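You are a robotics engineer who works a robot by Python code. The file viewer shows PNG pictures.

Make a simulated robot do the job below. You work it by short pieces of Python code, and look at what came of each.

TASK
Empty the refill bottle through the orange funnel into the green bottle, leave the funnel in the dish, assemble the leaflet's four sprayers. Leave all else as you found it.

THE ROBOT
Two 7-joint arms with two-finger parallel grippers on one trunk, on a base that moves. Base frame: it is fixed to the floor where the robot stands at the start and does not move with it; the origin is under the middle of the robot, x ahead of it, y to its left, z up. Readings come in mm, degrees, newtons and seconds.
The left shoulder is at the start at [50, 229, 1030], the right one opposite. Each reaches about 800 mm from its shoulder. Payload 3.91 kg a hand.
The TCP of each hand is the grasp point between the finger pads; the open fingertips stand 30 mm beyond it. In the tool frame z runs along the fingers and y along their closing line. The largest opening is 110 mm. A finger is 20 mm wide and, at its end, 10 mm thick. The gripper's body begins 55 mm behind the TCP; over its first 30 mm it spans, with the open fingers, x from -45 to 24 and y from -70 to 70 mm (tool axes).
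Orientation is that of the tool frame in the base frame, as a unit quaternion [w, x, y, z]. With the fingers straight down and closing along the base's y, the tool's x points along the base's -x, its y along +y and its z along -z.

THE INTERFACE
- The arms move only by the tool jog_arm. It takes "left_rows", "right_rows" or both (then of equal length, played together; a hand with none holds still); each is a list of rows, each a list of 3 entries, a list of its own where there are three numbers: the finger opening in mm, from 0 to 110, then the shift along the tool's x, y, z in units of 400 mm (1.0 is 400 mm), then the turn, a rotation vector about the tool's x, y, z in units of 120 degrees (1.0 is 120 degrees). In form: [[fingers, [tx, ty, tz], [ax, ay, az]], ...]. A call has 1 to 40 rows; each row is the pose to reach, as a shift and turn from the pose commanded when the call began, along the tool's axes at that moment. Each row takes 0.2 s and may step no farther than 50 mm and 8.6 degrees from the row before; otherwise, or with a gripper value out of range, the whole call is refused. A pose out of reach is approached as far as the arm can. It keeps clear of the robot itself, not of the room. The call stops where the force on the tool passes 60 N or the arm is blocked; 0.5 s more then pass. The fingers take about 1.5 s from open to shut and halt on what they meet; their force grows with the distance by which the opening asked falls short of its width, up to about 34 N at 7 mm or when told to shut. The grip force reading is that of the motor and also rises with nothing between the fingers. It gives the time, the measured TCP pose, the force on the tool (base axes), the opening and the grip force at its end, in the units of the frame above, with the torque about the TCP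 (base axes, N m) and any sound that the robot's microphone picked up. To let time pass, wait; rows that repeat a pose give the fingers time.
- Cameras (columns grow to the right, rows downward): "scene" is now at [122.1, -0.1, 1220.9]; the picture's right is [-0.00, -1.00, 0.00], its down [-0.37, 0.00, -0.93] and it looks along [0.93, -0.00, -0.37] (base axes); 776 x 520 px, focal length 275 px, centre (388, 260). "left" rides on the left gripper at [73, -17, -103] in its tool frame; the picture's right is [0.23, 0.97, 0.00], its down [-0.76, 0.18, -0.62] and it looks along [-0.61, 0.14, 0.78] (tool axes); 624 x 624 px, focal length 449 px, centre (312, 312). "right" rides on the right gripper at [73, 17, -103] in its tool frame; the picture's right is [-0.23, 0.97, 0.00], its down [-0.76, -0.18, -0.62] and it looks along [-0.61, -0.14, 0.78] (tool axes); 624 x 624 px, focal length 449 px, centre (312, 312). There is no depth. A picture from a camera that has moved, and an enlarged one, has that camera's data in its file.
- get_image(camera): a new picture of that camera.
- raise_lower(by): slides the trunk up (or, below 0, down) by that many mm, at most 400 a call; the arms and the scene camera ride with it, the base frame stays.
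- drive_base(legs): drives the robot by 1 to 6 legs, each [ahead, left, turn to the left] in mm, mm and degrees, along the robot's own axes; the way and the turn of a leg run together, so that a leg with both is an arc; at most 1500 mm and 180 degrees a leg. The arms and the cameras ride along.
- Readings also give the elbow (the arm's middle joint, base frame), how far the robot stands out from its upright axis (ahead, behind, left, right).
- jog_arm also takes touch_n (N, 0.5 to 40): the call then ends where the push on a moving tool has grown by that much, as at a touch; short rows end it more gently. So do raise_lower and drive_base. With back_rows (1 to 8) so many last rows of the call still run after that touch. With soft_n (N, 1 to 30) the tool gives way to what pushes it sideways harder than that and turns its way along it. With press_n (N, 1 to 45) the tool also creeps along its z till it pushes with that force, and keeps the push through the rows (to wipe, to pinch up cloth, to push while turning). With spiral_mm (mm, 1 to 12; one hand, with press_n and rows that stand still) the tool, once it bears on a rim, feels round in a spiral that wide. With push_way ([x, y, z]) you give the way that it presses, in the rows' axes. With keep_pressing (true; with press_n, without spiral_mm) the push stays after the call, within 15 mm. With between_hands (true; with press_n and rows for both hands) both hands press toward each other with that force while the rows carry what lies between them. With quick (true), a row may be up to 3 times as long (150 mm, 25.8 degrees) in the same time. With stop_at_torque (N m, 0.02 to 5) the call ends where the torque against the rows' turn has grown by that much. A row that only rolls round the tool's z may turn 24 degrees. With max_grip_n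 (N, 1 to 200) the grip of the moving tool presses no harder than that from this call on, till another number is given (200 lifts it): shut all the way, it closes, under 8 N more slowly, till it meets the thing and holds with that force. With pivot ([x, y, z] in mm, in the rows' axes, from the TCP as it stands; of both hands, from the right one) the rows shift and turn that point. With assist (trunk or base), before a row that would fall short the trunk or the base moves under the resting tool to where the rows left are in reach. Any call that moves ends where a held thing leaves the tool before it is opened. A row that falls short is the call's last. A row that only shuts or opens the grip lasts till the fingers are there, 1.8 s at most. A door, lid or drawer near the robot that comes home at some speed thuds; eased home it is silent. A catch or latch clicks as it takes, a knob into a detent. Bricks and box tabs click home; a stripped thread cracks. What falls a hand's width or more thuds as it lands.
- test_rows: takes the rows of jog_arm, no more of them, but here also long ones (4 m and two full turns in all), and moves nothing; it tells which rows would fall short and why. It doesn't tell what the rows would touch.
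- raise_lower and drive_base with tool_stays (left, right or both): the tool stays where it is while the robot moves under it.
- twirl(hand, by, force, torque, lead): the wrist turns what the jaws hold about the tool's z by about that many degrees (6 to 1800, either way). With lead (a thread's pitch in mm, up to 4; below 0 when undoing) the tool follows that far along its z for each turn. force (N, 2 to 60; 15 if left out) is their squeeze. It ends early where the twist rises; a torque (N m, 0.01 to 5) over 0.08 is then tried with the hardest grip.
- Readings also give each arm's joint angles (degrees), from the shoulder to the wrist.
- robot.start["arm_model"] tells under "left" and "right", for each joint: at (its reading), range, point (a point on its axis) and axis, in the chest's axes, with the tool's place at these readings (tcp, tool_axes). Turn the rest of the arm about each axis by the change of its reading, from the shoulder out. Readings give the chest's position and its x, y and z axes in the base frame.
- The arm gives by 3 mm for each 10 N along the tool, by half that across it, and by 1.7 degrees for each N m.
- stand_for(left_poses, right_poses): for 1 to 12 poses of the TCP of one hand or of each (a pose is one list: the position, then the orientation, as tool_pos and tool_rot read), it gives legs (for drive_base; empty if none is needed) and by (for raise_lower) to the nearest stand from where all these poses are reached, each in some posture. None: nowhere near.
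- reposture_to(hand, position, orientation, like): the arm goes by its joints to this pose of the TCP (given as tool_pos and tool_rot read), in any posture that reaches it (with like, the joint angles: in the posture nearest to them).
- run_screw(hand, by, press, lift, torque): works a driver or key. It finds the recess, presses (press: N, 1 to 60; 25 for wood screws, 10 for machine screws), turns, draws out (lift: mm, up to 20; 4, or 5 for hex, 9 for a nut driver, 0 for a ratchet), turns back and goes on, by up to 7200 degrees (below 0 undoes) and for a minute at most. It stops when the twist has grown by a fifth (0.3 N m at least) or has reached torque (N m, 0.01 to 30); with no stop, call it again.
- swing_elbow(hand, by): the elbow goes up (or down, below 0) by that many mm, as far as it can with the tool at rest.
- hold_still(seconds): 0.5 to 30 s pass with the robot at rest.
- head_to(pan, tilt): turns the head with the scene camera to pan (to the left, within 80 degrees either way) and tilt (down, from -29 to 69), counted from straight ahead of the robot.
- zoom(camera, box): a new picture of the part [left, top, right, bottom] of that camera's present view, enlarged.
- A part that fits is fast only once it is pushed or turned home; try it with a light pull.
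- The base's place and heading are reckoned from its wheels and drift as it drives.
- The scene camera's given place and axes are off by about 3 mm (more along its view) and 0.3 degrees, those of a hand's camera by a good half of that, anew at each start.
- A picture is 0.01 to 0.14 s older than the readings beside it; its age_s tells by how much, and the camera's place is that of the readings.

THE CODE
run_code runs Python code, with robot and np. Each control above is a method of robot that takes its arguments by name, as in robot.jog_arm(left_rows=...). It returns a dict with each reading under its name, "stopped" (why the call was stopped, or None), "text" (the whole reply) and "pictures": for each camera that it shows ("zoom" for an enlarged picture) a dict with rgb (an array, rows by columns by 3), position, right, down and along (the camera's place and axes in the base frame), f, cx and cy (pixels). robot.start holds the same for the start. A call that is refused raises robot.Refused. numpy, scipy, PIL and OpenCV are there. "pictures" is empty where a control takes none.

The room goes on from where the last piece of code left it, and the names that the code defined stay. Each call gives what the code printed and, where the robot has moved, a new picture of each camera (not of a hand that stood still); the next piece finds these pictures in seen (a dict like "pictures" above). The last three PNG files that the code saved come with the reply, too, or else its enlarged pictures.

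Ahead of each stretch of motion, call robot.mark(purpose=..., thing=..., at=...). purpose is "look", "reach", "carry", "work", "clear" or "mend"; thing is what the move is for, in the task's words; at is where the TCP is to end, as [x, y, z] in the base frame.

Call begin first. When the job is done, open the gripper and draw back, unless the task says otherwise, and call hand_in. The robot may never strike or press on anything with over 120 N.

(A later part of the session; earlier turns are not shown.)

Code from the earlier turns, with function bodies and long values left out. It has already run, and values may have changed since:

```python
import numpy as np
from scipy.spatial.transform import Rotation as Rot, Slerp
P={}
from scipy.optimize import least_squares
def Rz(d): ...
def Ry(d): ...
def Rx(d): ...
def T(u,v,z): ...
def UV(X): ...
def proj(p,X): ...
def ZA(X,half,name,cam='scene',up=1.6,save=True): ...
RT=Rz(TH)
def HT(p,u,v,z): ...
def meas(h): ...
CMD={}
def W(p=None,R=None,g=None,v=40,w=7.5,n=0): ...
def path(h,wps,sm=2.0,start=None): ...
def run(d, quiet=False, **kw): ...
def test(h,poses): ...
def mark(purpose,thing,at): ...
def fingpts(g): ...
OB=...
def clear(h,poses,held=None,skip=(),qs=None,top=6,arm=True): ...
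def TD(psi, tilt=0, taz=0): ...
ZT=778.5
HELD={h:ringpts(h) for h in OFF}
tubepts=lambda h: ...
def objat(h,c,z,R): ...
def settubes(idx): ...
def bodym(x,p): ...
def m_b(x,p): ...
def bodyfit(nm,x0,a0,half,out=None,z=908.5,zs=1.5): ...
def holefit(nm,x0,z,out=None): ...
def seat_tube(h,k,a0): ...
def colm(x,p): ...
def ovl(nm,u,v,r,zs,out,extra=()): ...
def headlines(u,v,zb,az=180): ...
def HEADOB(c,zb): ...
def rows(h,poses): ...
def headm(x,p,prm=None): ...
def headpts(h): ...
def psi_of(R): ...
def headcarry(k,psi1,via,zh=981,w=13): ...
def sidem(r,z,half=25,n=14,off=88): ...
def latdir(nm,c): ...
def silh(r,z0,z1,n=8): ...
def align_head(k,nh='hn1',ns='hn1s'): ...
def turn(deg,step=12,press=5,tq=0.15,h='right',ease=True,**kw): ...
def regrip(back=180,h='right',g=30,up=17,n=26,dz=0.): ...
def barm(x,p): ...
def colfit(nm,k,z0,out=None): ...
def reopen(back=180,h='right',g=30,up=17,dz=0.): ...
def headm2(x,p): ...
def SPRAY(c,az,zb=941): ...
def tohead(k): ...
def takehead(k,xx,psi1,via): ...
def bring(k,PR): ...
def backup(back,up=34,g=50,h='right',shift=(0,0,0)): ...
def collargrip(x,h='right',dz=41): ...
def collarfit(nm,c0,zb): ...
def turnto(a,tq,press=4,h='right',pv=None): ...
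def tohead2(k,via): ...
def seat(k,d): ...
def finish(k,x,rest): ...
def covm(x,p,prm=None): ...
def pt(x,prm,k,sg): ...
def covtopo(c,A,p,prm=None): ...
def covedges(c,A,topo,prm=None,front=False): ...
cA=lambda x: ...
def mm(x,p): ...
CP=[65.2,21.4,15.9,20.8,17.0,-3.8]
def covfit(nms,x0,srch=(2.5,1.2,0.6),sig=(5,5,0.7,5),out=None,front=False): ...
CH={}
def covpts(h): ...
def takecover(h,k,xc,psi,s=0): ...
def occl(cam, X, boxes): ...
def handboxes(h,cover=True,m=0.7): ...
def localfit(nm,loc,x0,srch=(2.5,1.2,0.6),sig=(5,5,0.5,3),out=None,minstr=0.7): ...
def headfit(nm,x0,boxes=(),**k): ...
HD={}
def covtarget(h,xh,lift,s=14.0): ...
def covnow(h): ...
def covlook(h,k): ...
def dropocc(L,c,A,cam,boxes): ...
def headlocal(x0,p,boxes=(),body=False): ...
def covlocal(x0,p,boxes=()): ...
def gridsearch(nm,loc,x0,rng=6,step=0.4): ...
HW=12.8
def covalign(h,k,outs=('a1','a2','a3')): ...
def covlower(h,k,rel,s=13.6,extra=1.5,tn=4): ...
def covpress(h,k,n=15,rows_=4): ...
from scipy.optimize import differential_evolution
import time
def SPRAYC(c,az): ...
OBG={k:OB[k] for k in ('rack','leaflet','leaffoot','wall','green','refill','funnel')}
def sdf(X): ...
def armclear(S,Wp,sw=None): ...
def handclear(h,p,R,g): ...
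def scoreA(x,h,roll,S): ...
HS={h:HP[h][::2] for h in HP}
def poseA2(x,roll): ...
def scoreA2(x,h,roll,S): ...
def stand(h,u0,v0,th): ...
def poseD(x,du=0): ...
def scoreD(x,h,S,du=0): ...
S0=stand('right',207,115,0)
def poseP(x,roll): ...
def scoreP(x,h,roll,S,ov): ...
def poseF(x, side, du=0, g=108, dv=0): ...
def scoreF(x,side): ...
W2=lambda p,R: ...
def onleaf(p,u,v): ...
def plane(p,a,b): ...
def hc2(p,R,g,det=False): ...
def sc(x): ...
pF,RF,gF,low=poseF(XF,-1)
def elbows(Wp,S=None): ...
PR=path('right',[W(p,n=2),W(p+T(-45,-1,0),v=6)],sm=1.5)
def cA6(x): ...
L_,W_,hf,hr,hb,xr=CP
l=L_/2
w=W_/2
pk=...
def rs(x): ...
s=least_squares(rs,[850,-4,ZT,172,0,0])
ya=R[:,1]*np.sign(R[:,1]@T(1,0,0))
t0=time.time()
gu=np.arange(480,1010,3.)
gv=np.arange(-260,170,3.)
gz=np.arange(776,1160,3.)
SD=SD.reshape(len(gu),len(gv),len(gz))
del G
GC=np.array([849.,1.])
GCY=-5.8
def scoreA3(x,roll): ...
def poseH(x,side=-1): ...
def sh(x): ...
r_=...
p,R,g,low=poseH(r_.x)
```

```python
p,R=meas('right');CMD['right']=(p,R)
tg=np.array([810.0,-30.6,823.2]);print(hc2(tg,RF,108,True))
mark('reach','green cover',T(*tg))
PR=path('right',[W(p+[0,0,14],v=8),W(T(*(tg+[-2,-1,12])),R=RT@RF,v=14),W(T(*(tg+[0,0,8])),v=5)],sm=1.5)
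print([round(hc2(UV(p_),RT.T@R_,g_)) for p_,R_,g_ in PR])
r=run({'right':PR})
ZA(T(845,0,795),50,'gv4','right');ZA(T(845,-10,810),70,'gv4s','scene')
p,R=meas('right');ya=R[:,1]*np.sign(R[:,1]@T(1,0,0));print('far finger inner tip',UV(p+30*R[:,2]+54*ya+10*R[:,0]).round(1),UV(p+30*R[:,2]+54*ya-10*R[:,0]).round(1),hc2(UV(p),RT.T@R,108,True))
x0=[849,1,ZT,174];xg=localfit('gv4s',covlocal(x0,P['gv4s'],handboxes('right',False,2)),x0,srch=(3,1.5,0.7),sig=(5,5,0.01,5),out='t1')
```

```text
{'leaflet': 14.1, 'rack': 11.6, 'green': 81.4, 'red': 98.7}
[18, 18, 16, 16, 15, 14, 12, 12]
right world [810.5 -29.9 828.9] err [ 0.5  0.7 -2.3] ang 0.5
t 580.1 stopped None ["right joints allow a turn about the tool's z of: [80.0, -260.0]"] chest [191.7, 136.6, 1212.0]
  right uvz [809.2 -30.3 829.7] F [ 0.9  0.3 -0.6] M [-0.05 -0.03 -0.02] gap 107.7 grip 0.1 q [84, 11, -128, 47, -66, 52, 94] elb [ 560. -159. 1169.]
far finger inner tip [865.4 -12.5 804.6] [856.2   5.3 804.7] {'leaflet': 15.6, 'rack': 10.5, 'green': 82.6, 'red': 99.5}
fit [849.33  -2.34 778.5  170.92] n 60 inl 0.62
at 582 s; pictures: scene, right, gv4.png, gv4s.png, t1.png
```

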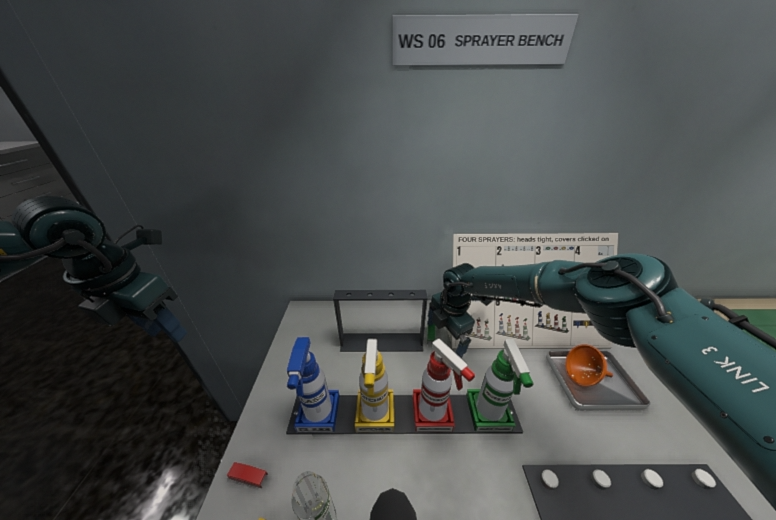

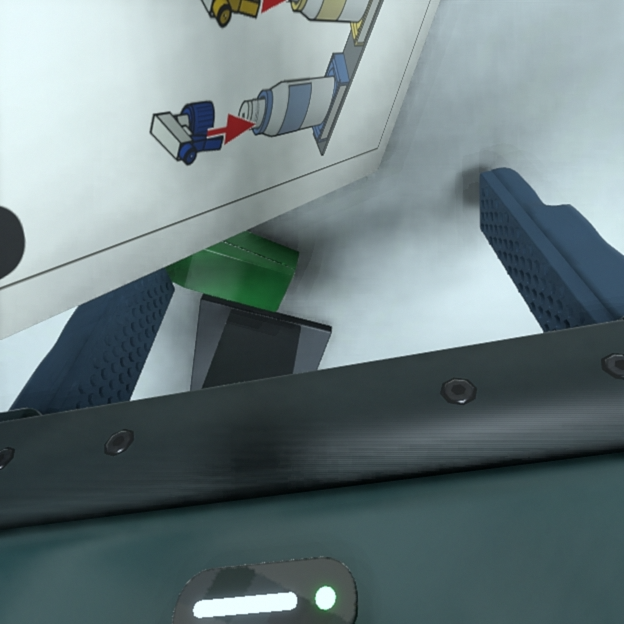

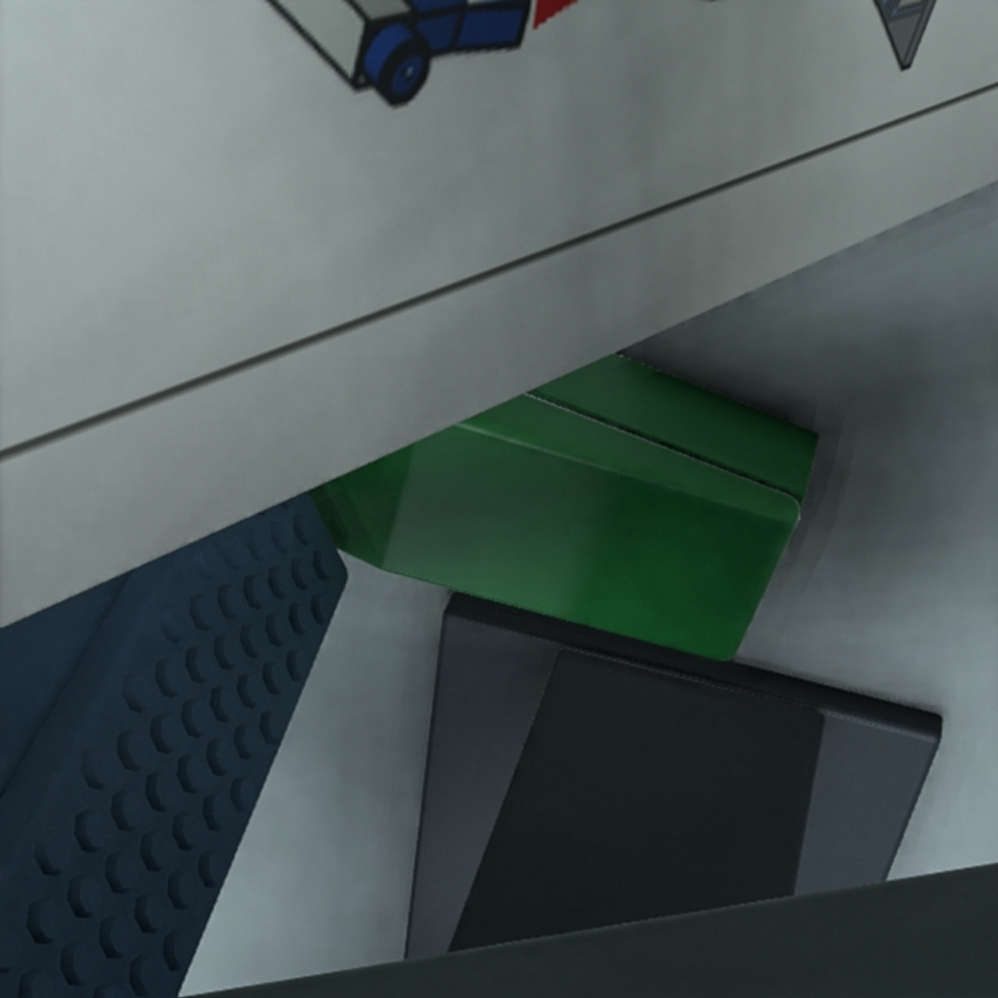

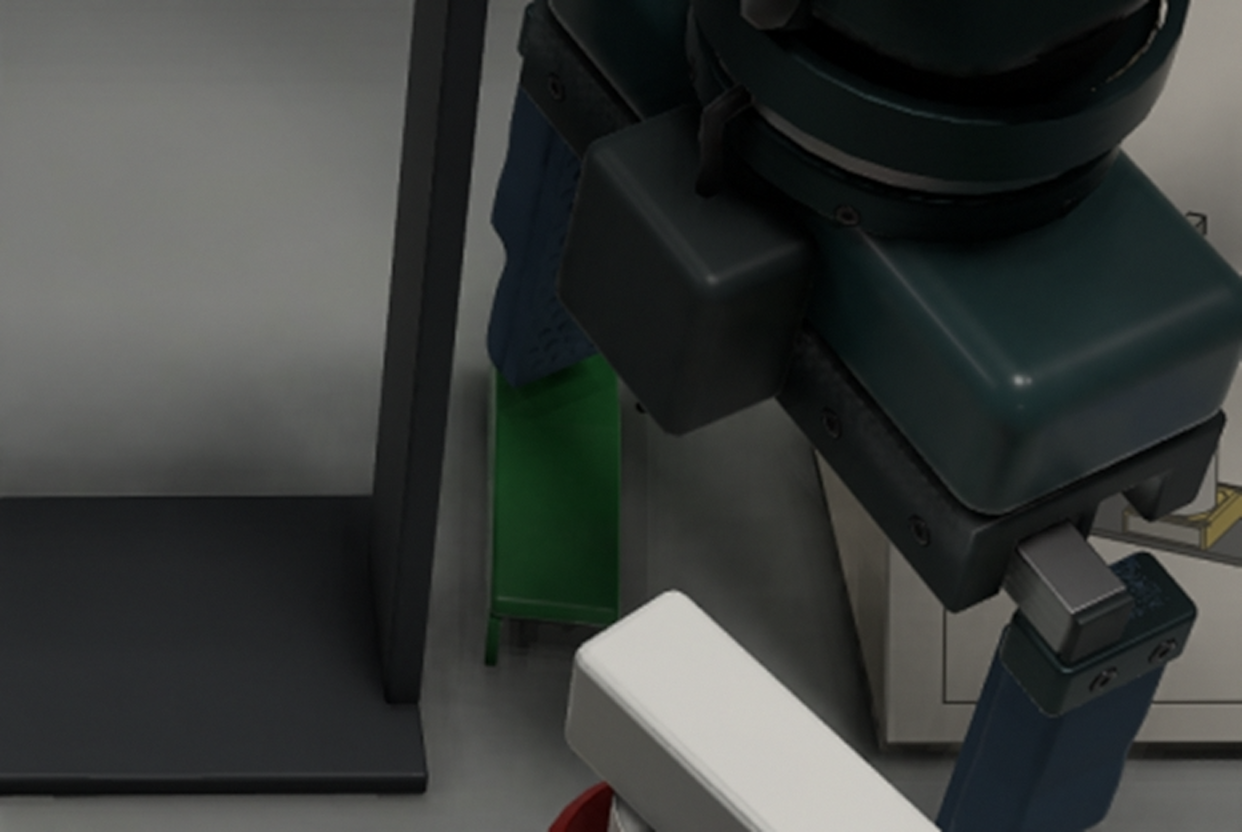

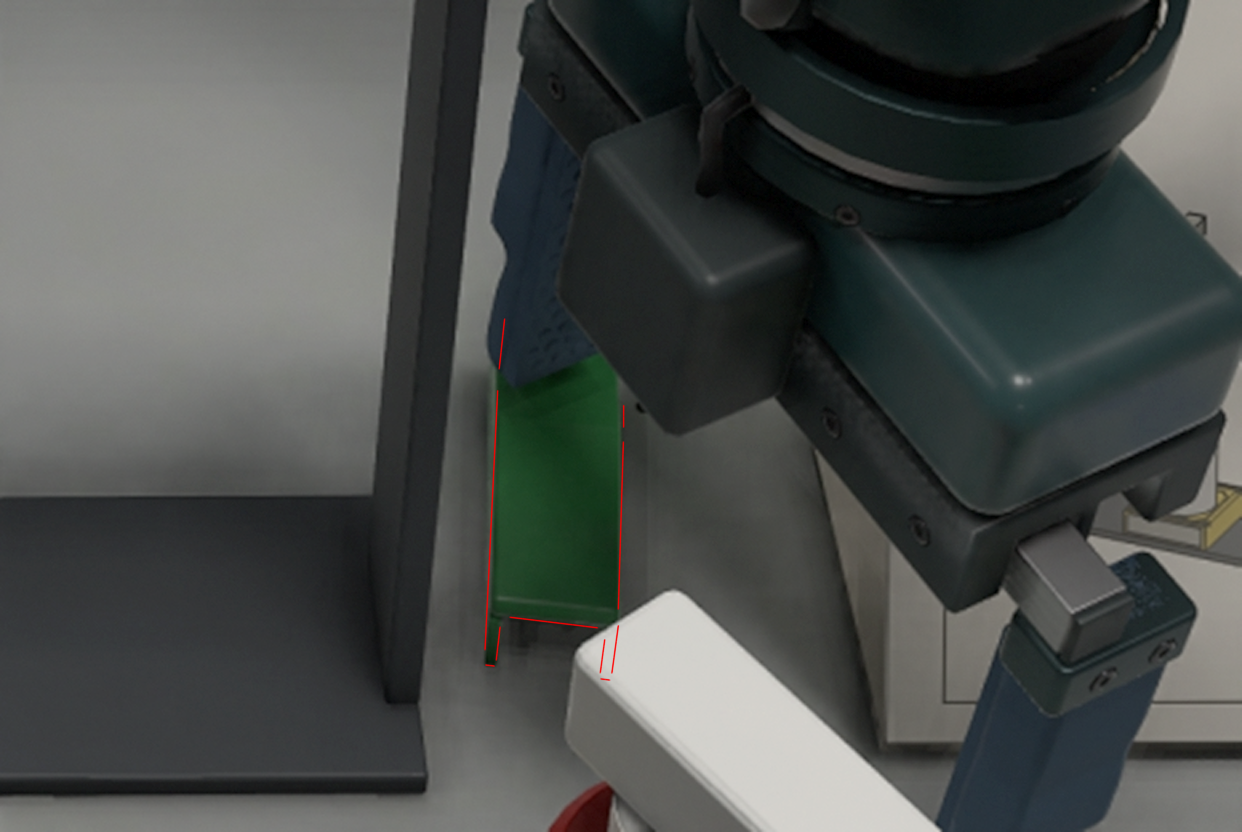

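```python
def fpose(F,t1,g,az=27.5):
    R=Rz(az)@Ry(-t1)@(RT.T@TD(-90));ya=R[:,1]*np.sign(R[:,1]@Rz(az)[:,0]);return np.asarray(F,float)-30*R[:,2]-ya*g/2,R,g
def dragposes(F0,n0=2):
    o=[fpose(F0,6.3,108)]*n0
    ds=np.r_[2,7,np.arange(14,106,7),110,113]
    for s in ds:
        f=np.clip((s-49)/(105-49),0,1);o.append(fpose(F0+[-s,-0.03*s,-1.5*f],6.3*(1-f),108-76*f))
    return o
F0=np.array([861.,-6.3,799.])
DP=dragposes(F0);print(len(DP),[round(g) for _,_,g in DP])
print([round(hc2(*x)) for x in DP]);print([elbows(p-190*R[:,2])[3][2] for p,R,g in DP[::2]]);print(DP[-1][0],[round(float((fingpts(g)@R.T+p)[:,2].min()-ZT)) for p,R,g in DP])
```

```text
20 [108, 108, 108, 108, 108, 108, 108, 108, 108, 108, 98, 89, 80, 70, 60, 51, 42, 32, 32, 32]
[12, 12, 13, 15, 15, 16, 16, 16, 16, 18, 17, 16, 16, 16, 17, 17, 17, 17, 22, 25]
[41, 41, 39, 35, 30, 28, 30, 31, 33, 32]
[733.81 -17.08 827.5 ] [8, 8, 8, 8, 8, 8, 8, 8, 8, 8, 10, 12, 14, 15, 17, 18, 18, 19, 19, 19]
at 582 s; pictures: none, as the robot has not moved
```

```python
DP=dragposes(np.array([860.5,-6.5,804.6]),n0=5)
PR=[(RT@p,RT@R,g) for p,R,g in DP];CMD['right']=meas('right')
mark('work','green cover',PR[-1][0]-[0,0,6])
r=run({'right':PR},press_n=5)
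ZA(T(755,-5,795),60,'gv5','right');ZA(T(755,-10,810),80,'gv5s','scene')
```

```text
right world [734.7 -17.1 830.9] err [ 1.3  0.1 -2.2] ang 0.5
t 589.8 stopped None ["right joints allow a turn about the tool's z of: [60.0, -280.0]"] chest [191.4, 136.7, 1212.0]
  right uvz [732.7 -16.8 830.3] F [ 2.5 -0.4  6. ] M [ 0.05 -0.23 -0.01] gap 32.7 grip 1.0 q [91, 15, -134, 70, -71, 50, 110] elb [ 561. -179. 1208.]
at 591 s; pictures: scene, right, gv5.png, gv5s.png
```

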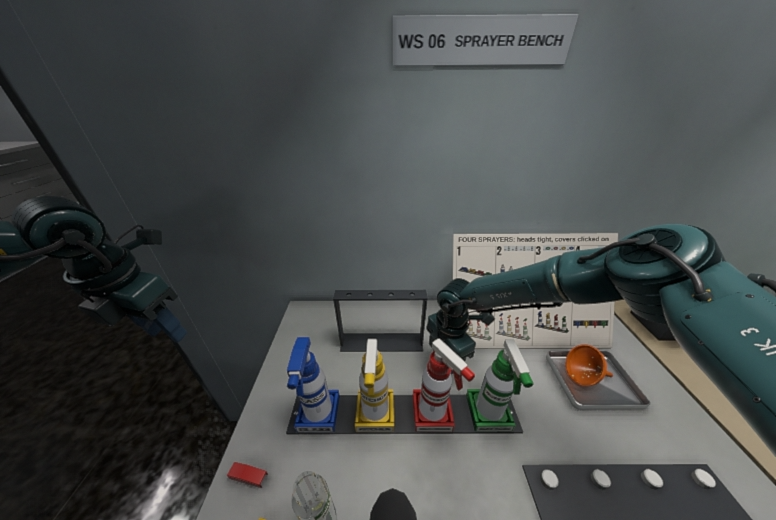

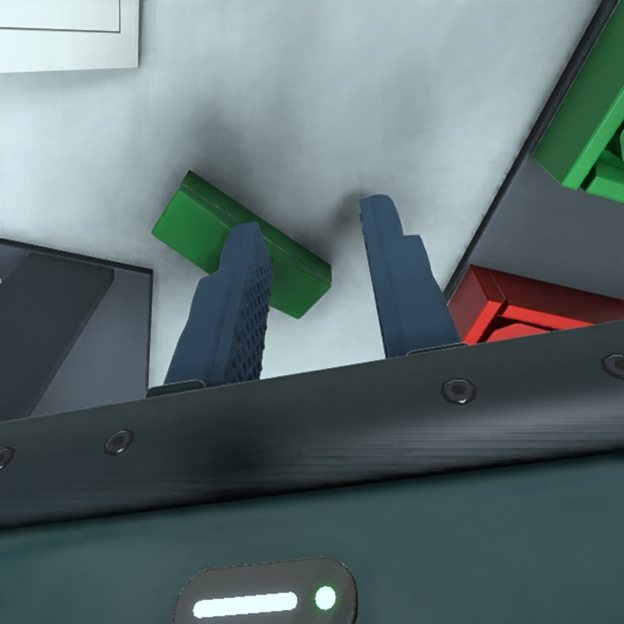

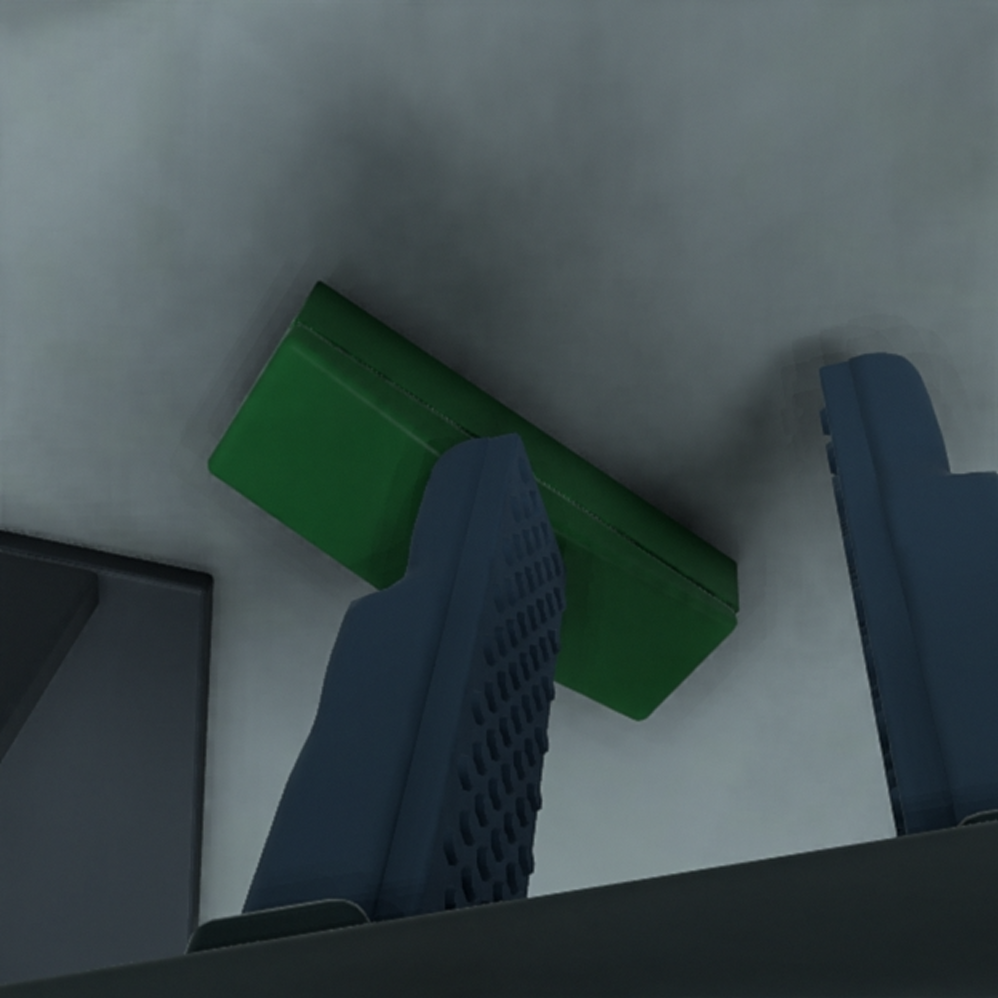

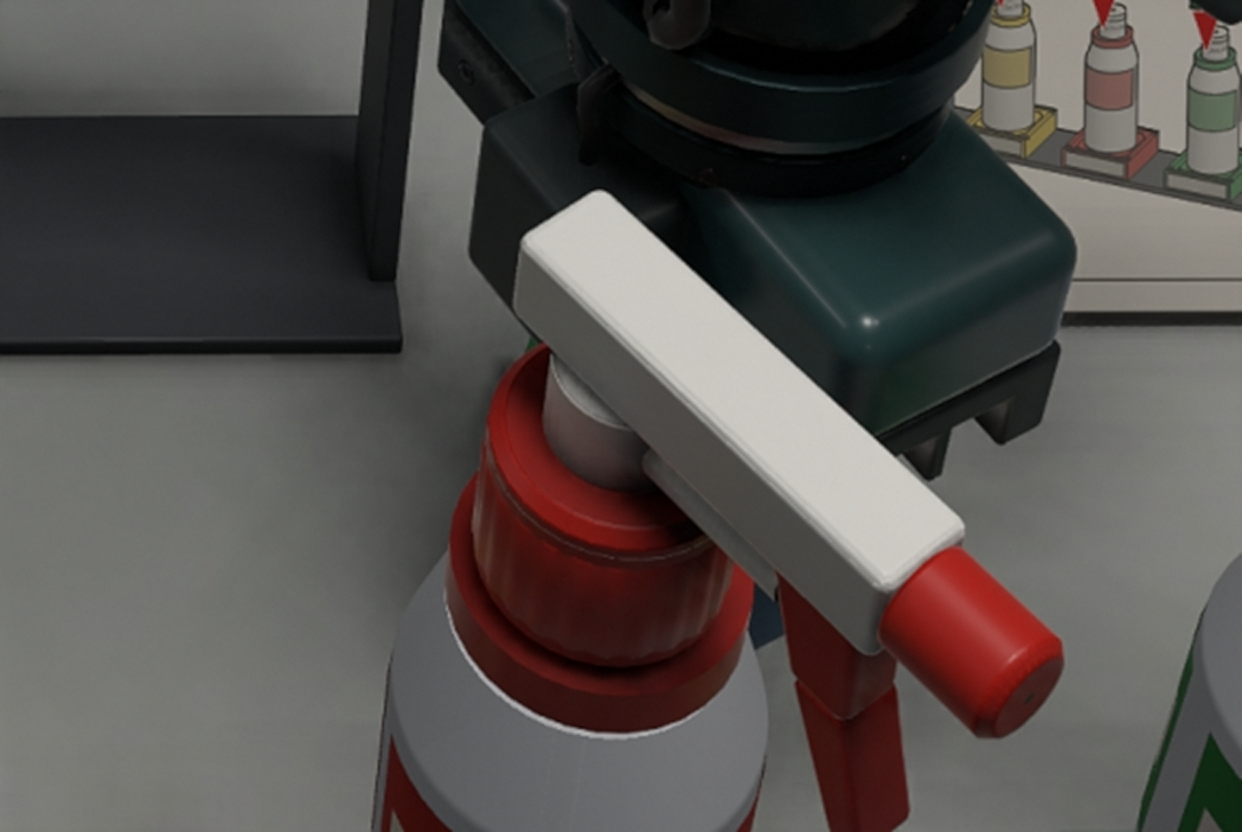

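```python
a=HT('gv5',320,281,ZT);b=HT('gv5',737,563,ZT);print(a,b,np.linalg.norm(b-a))
yaw=np.degrees(np.arctan2(*(b-a)[[1,0]]));c=(a+b)/2+Rz(yaw)@[0,-10.7,0];x0=[c[0],c[1],ZT,yaw]
xg=localfit('gv5',covlocal(x0,P['gv5'],handboxes('right',False,2)),x0,srch=(2,1,0.6),sig=(5,5,0.01,5),out='t1')
for s in (0,4,8):
    for dy in (0,8):
        p=np.r_[xg[:2],811]+Rz(xg[3])@[s,0,0];R=RT.T@TD(xg[3]-180+dy);print(s,dy,p.round(0),hc2(p,R,36,True),elbows(p-190*R[:,2])[1:5])
print(elbows(UV(meas('right')[0]-190*meas('right')[1][:,2])))
```

```text
[781.05 -19.36 778.5 ] [721.39   6.52 778.5 ] 65.02784564956266
fit [755.44   3.18 778.5  156.51] n 49 inl 0.98
0 0 [755.   3. 811.] {'leaflet': 19.8, 'rack': 12.7, 'green': 65.9, 'red': 50.3} [(20, 1215, 47), (40, 1195, 46), (60, 1163, 31), (80, 1124, 14)]
0 8 [755.   3. 811.] {'leaflet': 18.0, 'rack': 18.4, 'green': 68.9, 'red': 52.6} [(20, 1215, 47), (40, 1195, 46), (60, 1163, 31), (80, 1124, 14)]
4 0 [752.   5. 811.] {'leaflet': 23.3, 'rack': 16.6, 'green': 63.7, 'red': 46.3} [(20, 1218, 44), (40, 1197, 46), (60, 1164, 31), (80, 1125, 13)]
4 8 [752.   5. 811.] {'leaflet': 21.4, 'rack': 22.4, 'green': 66.4, 'red': 48.7} [(20, 1218, 44), (40, 1197, 46), (60, 1164, 31), (80, 1125, 13)]
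8 0 [748.   6. 811.] {'leaflet': 26.8, 'rack': 20.5, 'green': 61.6, 'red': 42.4} [(20, 1220, 42), (40, 1199, 43), (60, 1166, 30), (80, 1125, 12)]
8 8 [748.   6. 811.] {'leaflet': 24.9, 'rack': 25.7, 'green': 64.1, 'red': 44.7} [(20, 1220, 42), (40, 1199, 43), (60, 1166, 30), (80, 1125, 12)]
[(0, 1261, 49), (20, 1252, 51), (40, 1226, 45), (60, 1187, 33), (80, 1139, 19), (100, 1088, 1)]
at 595 s; pictures: t1.png
```

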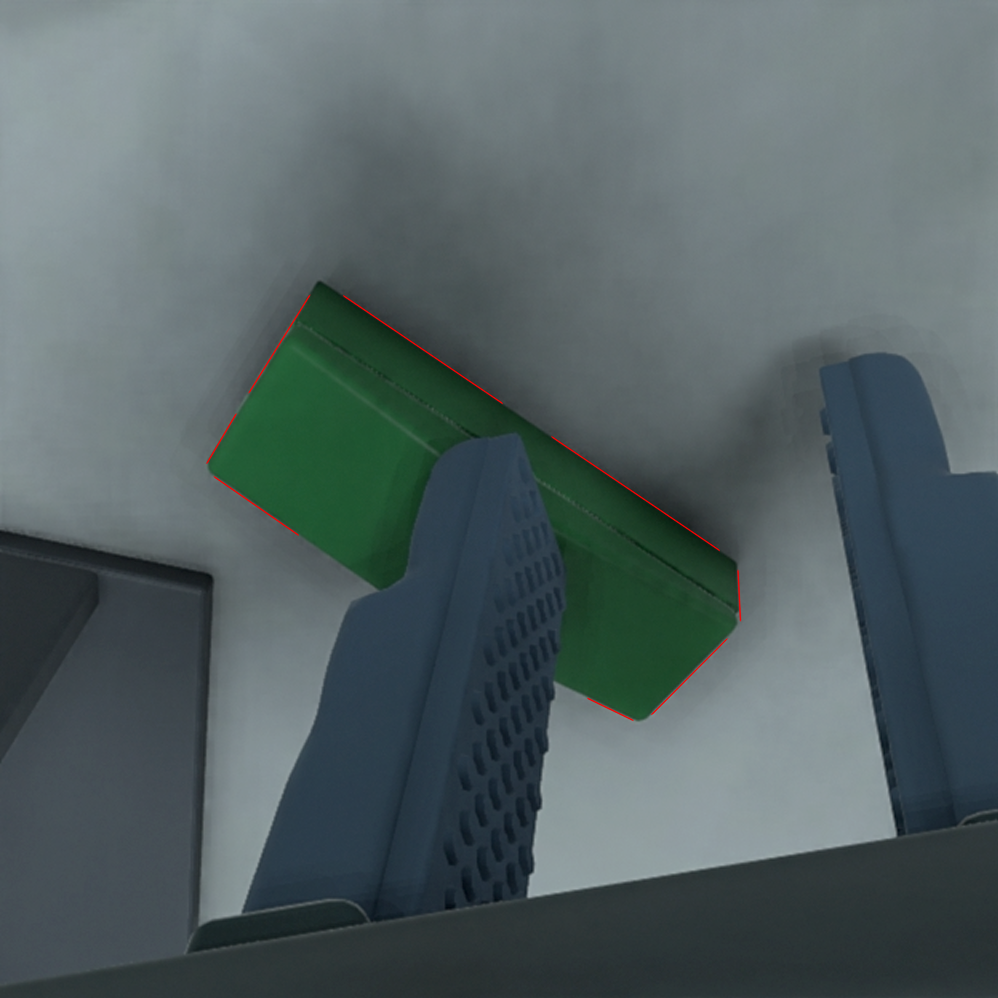

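```python
p,R=meas('right');CMD['right']=(p,R);tg=np.r_[xg[:2],839]+Rz(xg[3])@[6,0,0]
PR=path('right',[W(p+[0,0,13],v=13),W(T(*tg)+[0,0,3],R=TD(xg[3]-180+2),g=39,v=20,w=8.4)],sm=1.2)
print(len(PR),[round(hc2(UV(p_),RT.T@R_,g_)) for p_,R_,g_ in PR])
mark('reach','green cover',T(tg[0],tg[1],811))
r=run({'right':PR})
ZA(T(xg[0],xg[1],788),50,'cv1','right')
xc=localfit('cv1',covlocal(xg,P['cv1'],handboxes('right',False,2)),xg,srch=(2.5,1.2,0.6),sig=(5,5,0.3,5),out='t1')
print(elbows(UV(meas('right')[0]-190*meas('right')[1][:,2])))
```

```text
8 [24, 23, 18, 12, 8, 10, 12, 14]
right world [749.1   5.2 838.9] err [-0.8 -0.4 -3.1] ang 0.3
t 598.9 stopped None ["right joints allow a turn about the tool's z of: [110.0, -240.0]"] chest [191.4, 136.9, 1211.8]
  right uvz [747.3   4.5 839.1] F [-0.2 -0.2 -0.9] M [-0.02  0.02  0.  ] gap 39.0 grip 0.0 q [86, 14, -123, 64, -77, 59, 69] elb [ 561. -172. 1180.]
fit [753.46   2.25 778.07 156.58] n 67 inl 0.96
[(0, 1252, 55), (20, 1244, 57), (40, 1221, 57), (60, 1185, 51), (80, 1141, 33), (100, 1095, 14)]
at 601 s; pictures: scene, right, cv1.png, t1.png
```

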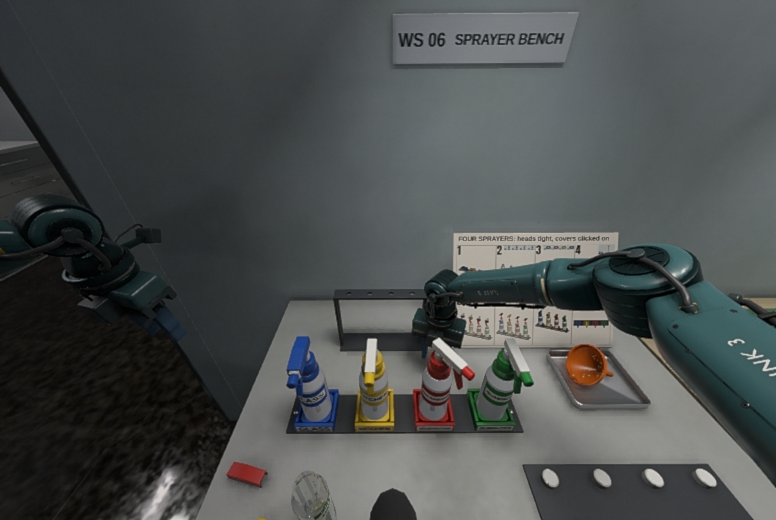

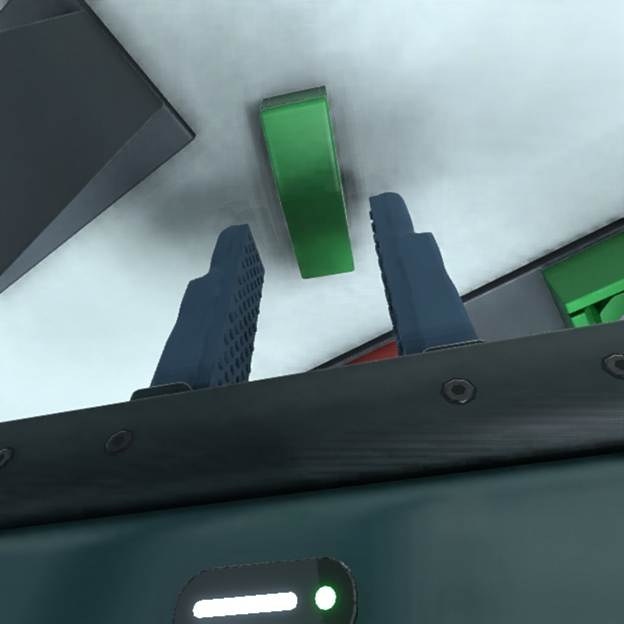

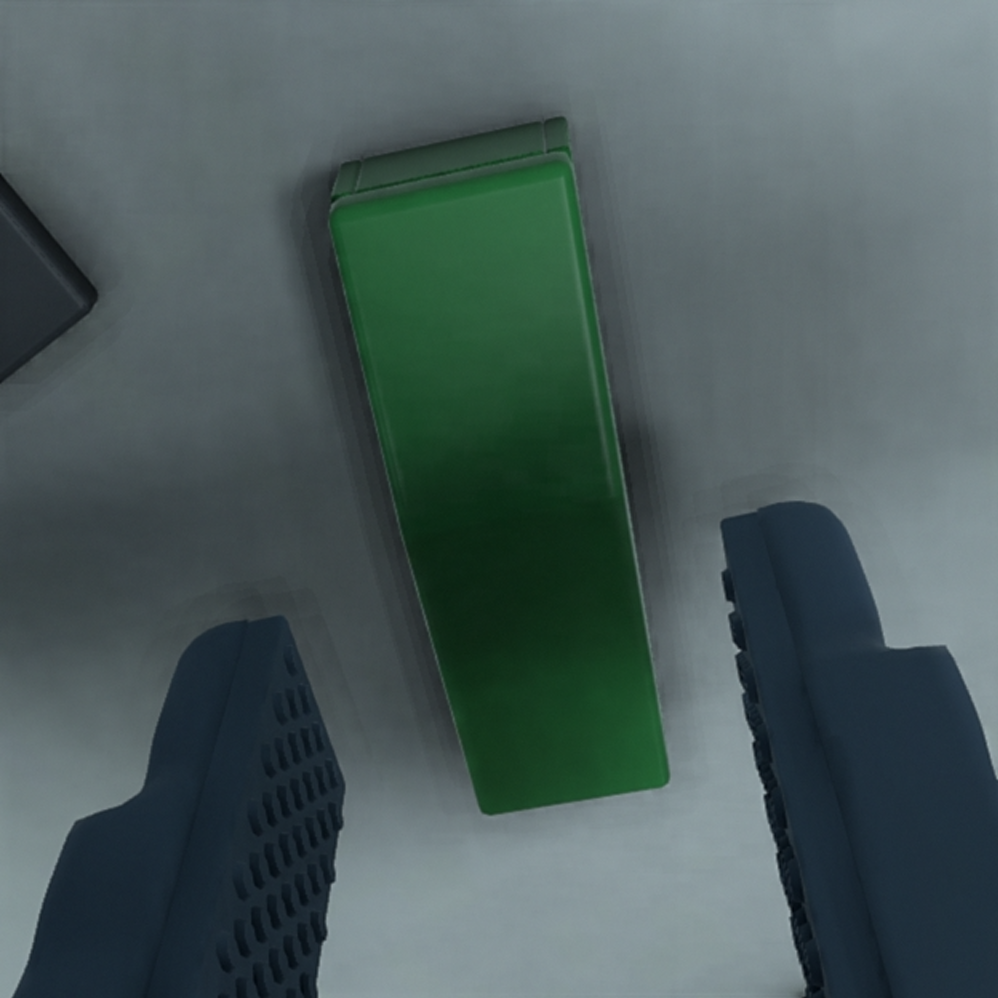

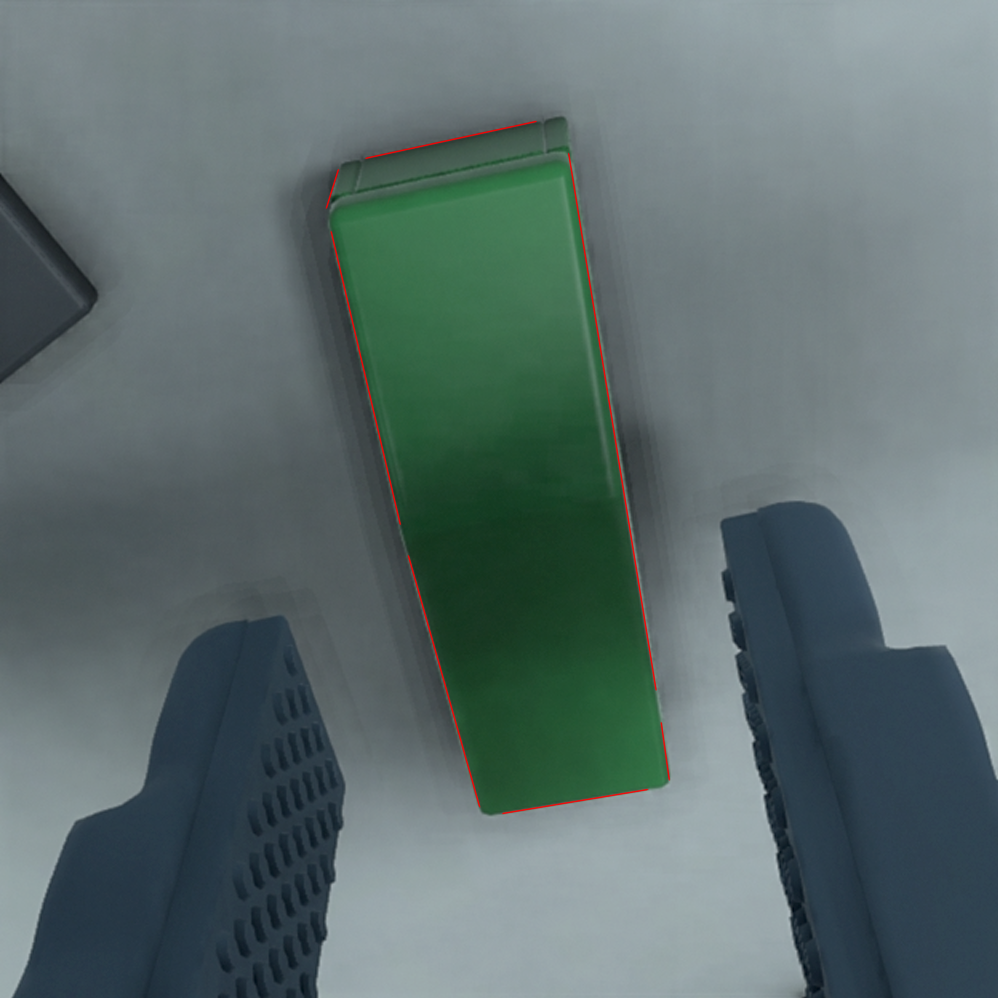

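```python
pg=np.r_[xc[:2],811]+Rz(xc[3])@[6,0,0];print(hc2(pg,RT.T@TD(xc[3]-180+1.5),36,True))
x=takecover('right','green',xc,xc[3]-180+1.5,s=6)
print(elbows(UV(meas('right')[0]-190*meas('right')[1][:,2])))
```

```text
{'leaflet': 26.2, 'rack': 21.2, 'green': 60.8, 'red': 43.1}
right world [747.7   5.3 811.5] err [-0.3  0.6  0.5] ang 0.4
t 603.6 stopped None ["right joints allow a turn about the tool's z of: [110.0, -240.0]"] chest [191.4, 136.9, 1211.8]
  right uvz [746.5   5.1 811.7] F [ 0.6 -1.1  0.4] M [-0.   -0.01  0.01] gap 33.5 grip 0.1 q [83, 12, -123, 60, -78, 57, 68] elb [ 559. -166. 1160.]
right world [747.8   5.4 811.5] err [-0.   0.6  0.3] ang 0.1
t 604.5 stopped None ["right joints allow a turn about the tool's z of: [110.0, -240.0]"] chest [191.4, 136.9, 1211.8]
  right uvz [746.5   5.2 811.7] F [-0.1 -0.9 -1.1] M [ 0.    0.01 -0.01] gap 20.8 grip 33.9 q [83, 12, -123, 60, -78, 57, 68] elb [ 559. -166. 1160.]
fit [753.     3.38 777.44 159.1 ] n 55 inl 0.80
in hand [ 5.69 -0.1  34.01] [-179.     -0.21 -179.86]
[(0, 1228, 39), (20, 1220, 42), (40, 1199, 44), (60, 1166, 31), (80, 1126, 13), (100, 1082, -5)]
at 607 s; pictures: scene, right, cv2.png, al1.png
```

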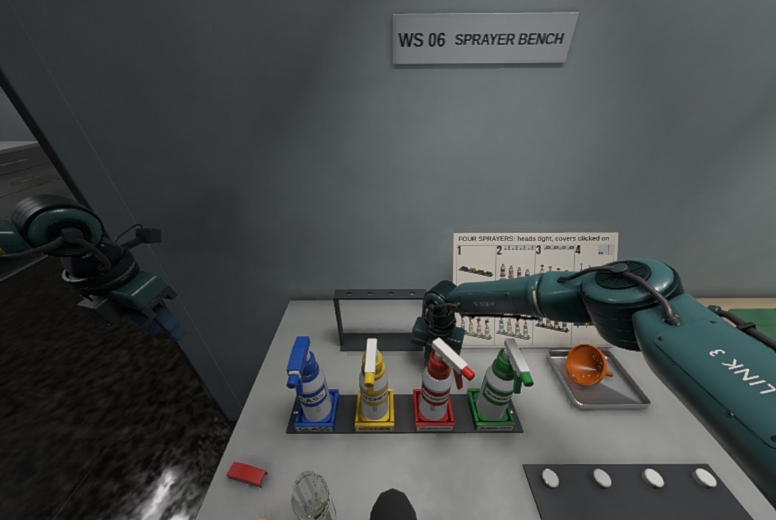

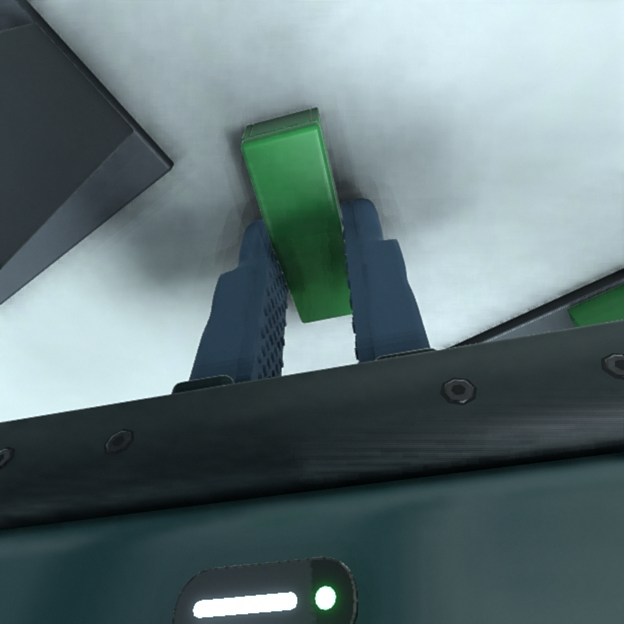

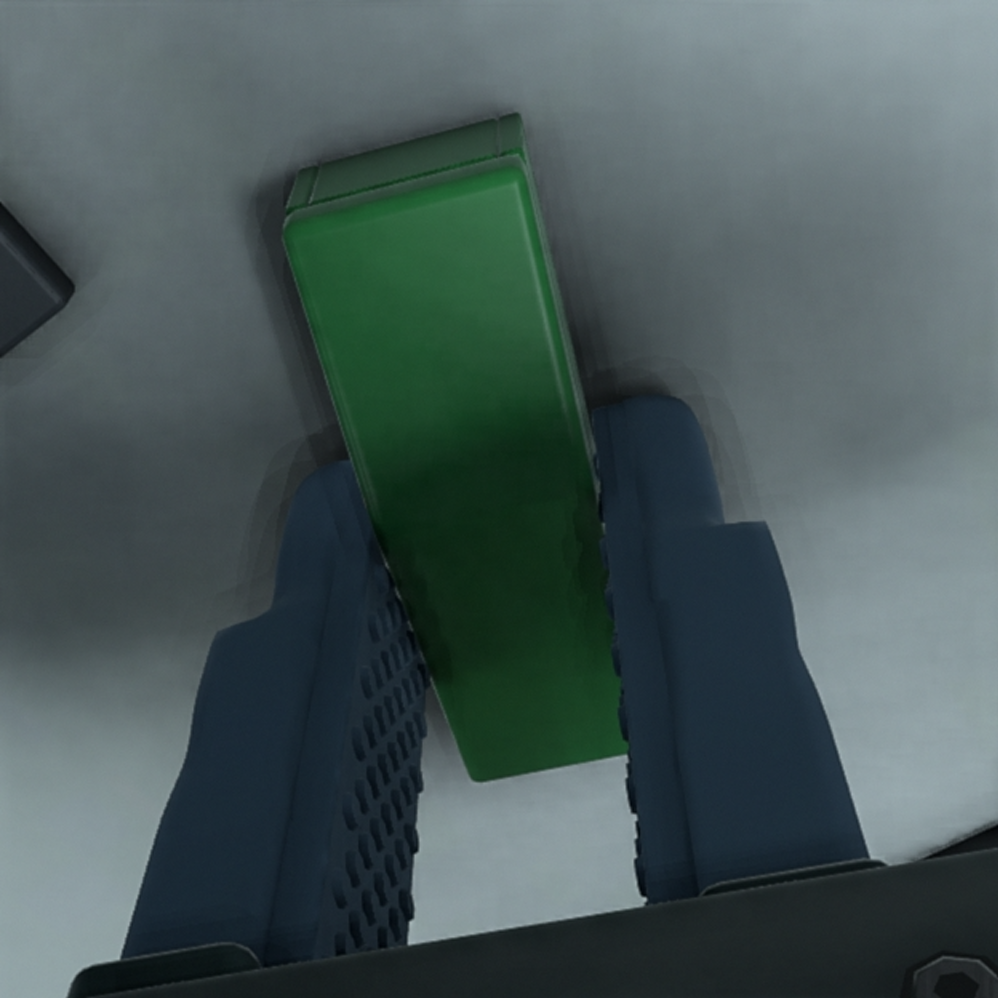

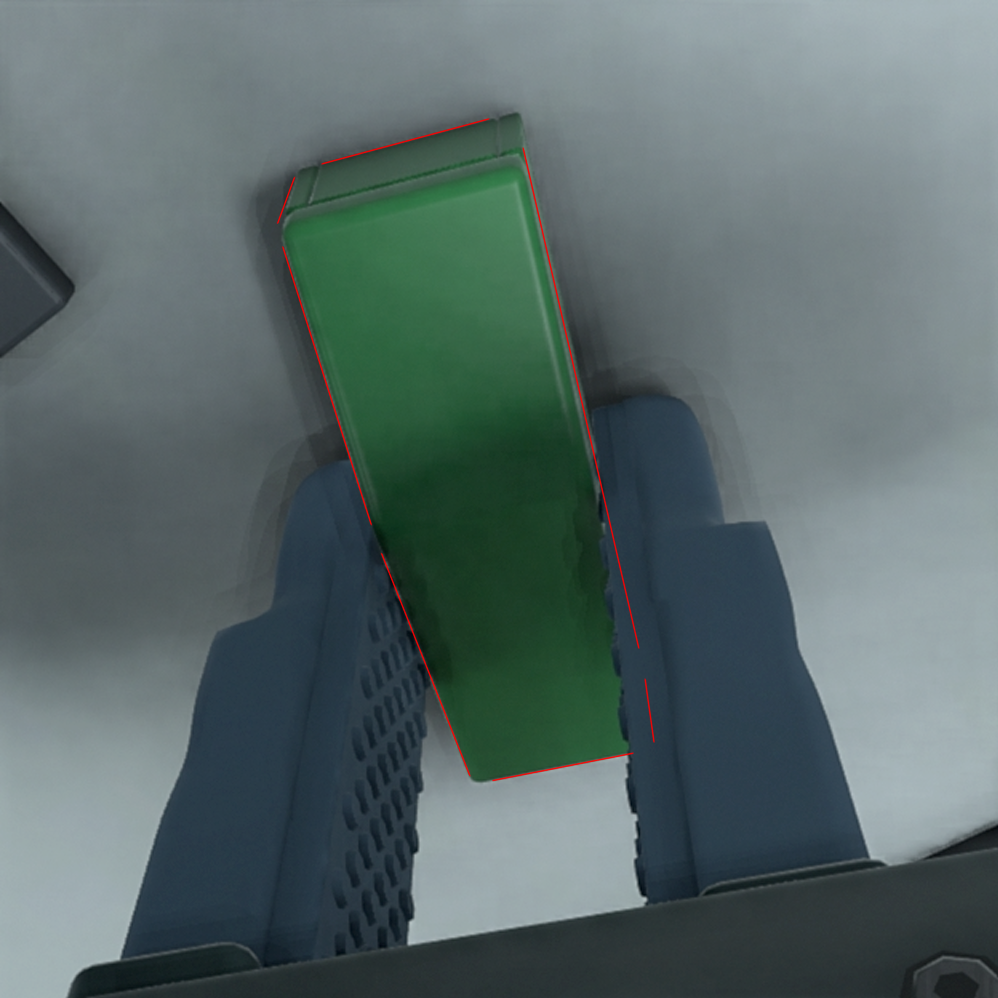

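```python
def refit_inhand(h,x):
    x2=localfit('cv2',covlocal(x,P['cv2'],handboxes(h,False,1.5)),x,srch=(0.8,0.5),sig=(5,5,0.3,0.5))
    p,R=meas(h);c,A=cA(x2);B=R.T@A;print('raw',(R.T@(c-p)).round(2),Rot.from_matrix(B).as_euler('zyx',degrees=True).round(2))
    A=RT@Rz(psi_of(R)+(180 if B[0,0]<0 else 0));CH[h]=(R.T@(c-p),R.T@A);HELD[h]=covpts(h)
refit_inhand('right',x)
HD['green']=headfit('hs_green',HD['green'],sig=(5,5,0.01,3))
xh=HD['green']+[-1.5,0,0,0];pe,Re=covtarget('right',xh,HW+14,13.6)
pr,Rr=CMD['right']
PR=path('right',[W(pr+T(-2,-1,12),v=12),W(pr+T(-12,-8,120),v=36),W(T(725,-20,1040),v=40),W(T(690,-52,1074),v=36),W(pe+[0,0,18],R=Re,v=30),W(pe,v=12)],sm=2.5)
print(len(PR),UV(pe));clear('right',PR[1:],held=HELD['right'],skip=('table',));test('right',PR)
```

```text
fit [753.     3.4  777.41 159.08] n 37 inl 0.84
raw [ 5.69 -0.12 34.03] [-179.02   -0.21 -179.86]
fit [633.53 -94.4  941.3  180.34] n 70 inl 0.93
16 [ 612.86  -94.55 1046.65]
clear: [(14, 'held-green', 14), (18, 'fing-green', 14), (19, 'hand-rack', 1), (28, 'held-rack', 0), (32, 'fing-rack', 0), (34, 'hand-leaflet', 0)] q end [ 119.   49. -120.  116.  -76.   76.   60.]
test: every row is in reach
at 611 s; pictures: scene
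```

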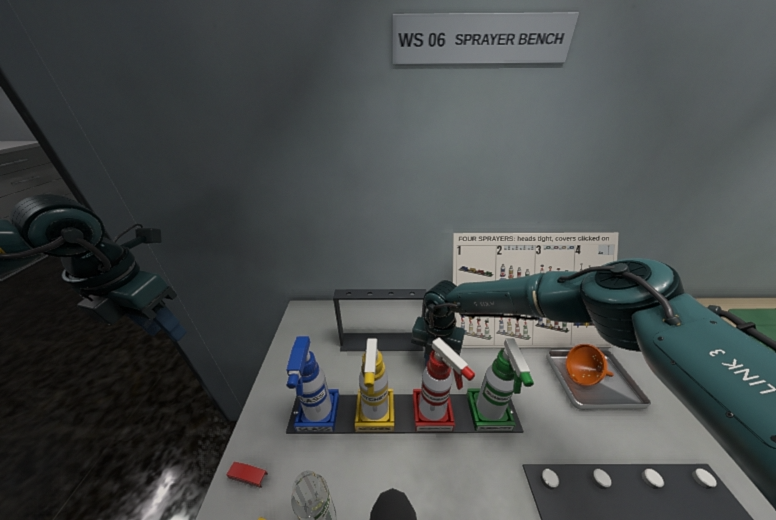

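```python
mark('carry','green cover',pe)
r=run({'right':PR})
covlook('right','green');al=covalign('right','green')
```

```text
right world [ 611.2  -93.3 1046. ] err [-1.6  1.2 -0.6] ang 0.2
t 614.2 stopped None ["right joints allow a turn about the tool's z of: [120.0, -230.0]"] chest [191.8, 135.3, 1215.7]
  right uvz [ 609.6  -93.7 1046.1] F [0.2 0.2 0.1] M [-0.01 -0.01  0.  ] gap 20.8 grip 34.2 q [118, 49, -119, 116, -77, 76, 60] elb [ 451. -337. 1306.]
cover [ 616.76  -93.28 1012.03  180.27]
fit [631.11 -94.65 941.3  180.34] n 39 inl 0.77
fit [ 620.64  -94.68 1012.03  180.09] n 32 inl 0.78
fit [633.53 -94.45 941.3  180.4 ] n 33 inl 0.97
cover in head frame (along, left, yaw): hand [14.33 -1.46 -0.07] scene [12.89  0.14 -0.31] gap z 13.4
at 616 s; pictures: scene, right, a1.png, a2.png, a3.png
```

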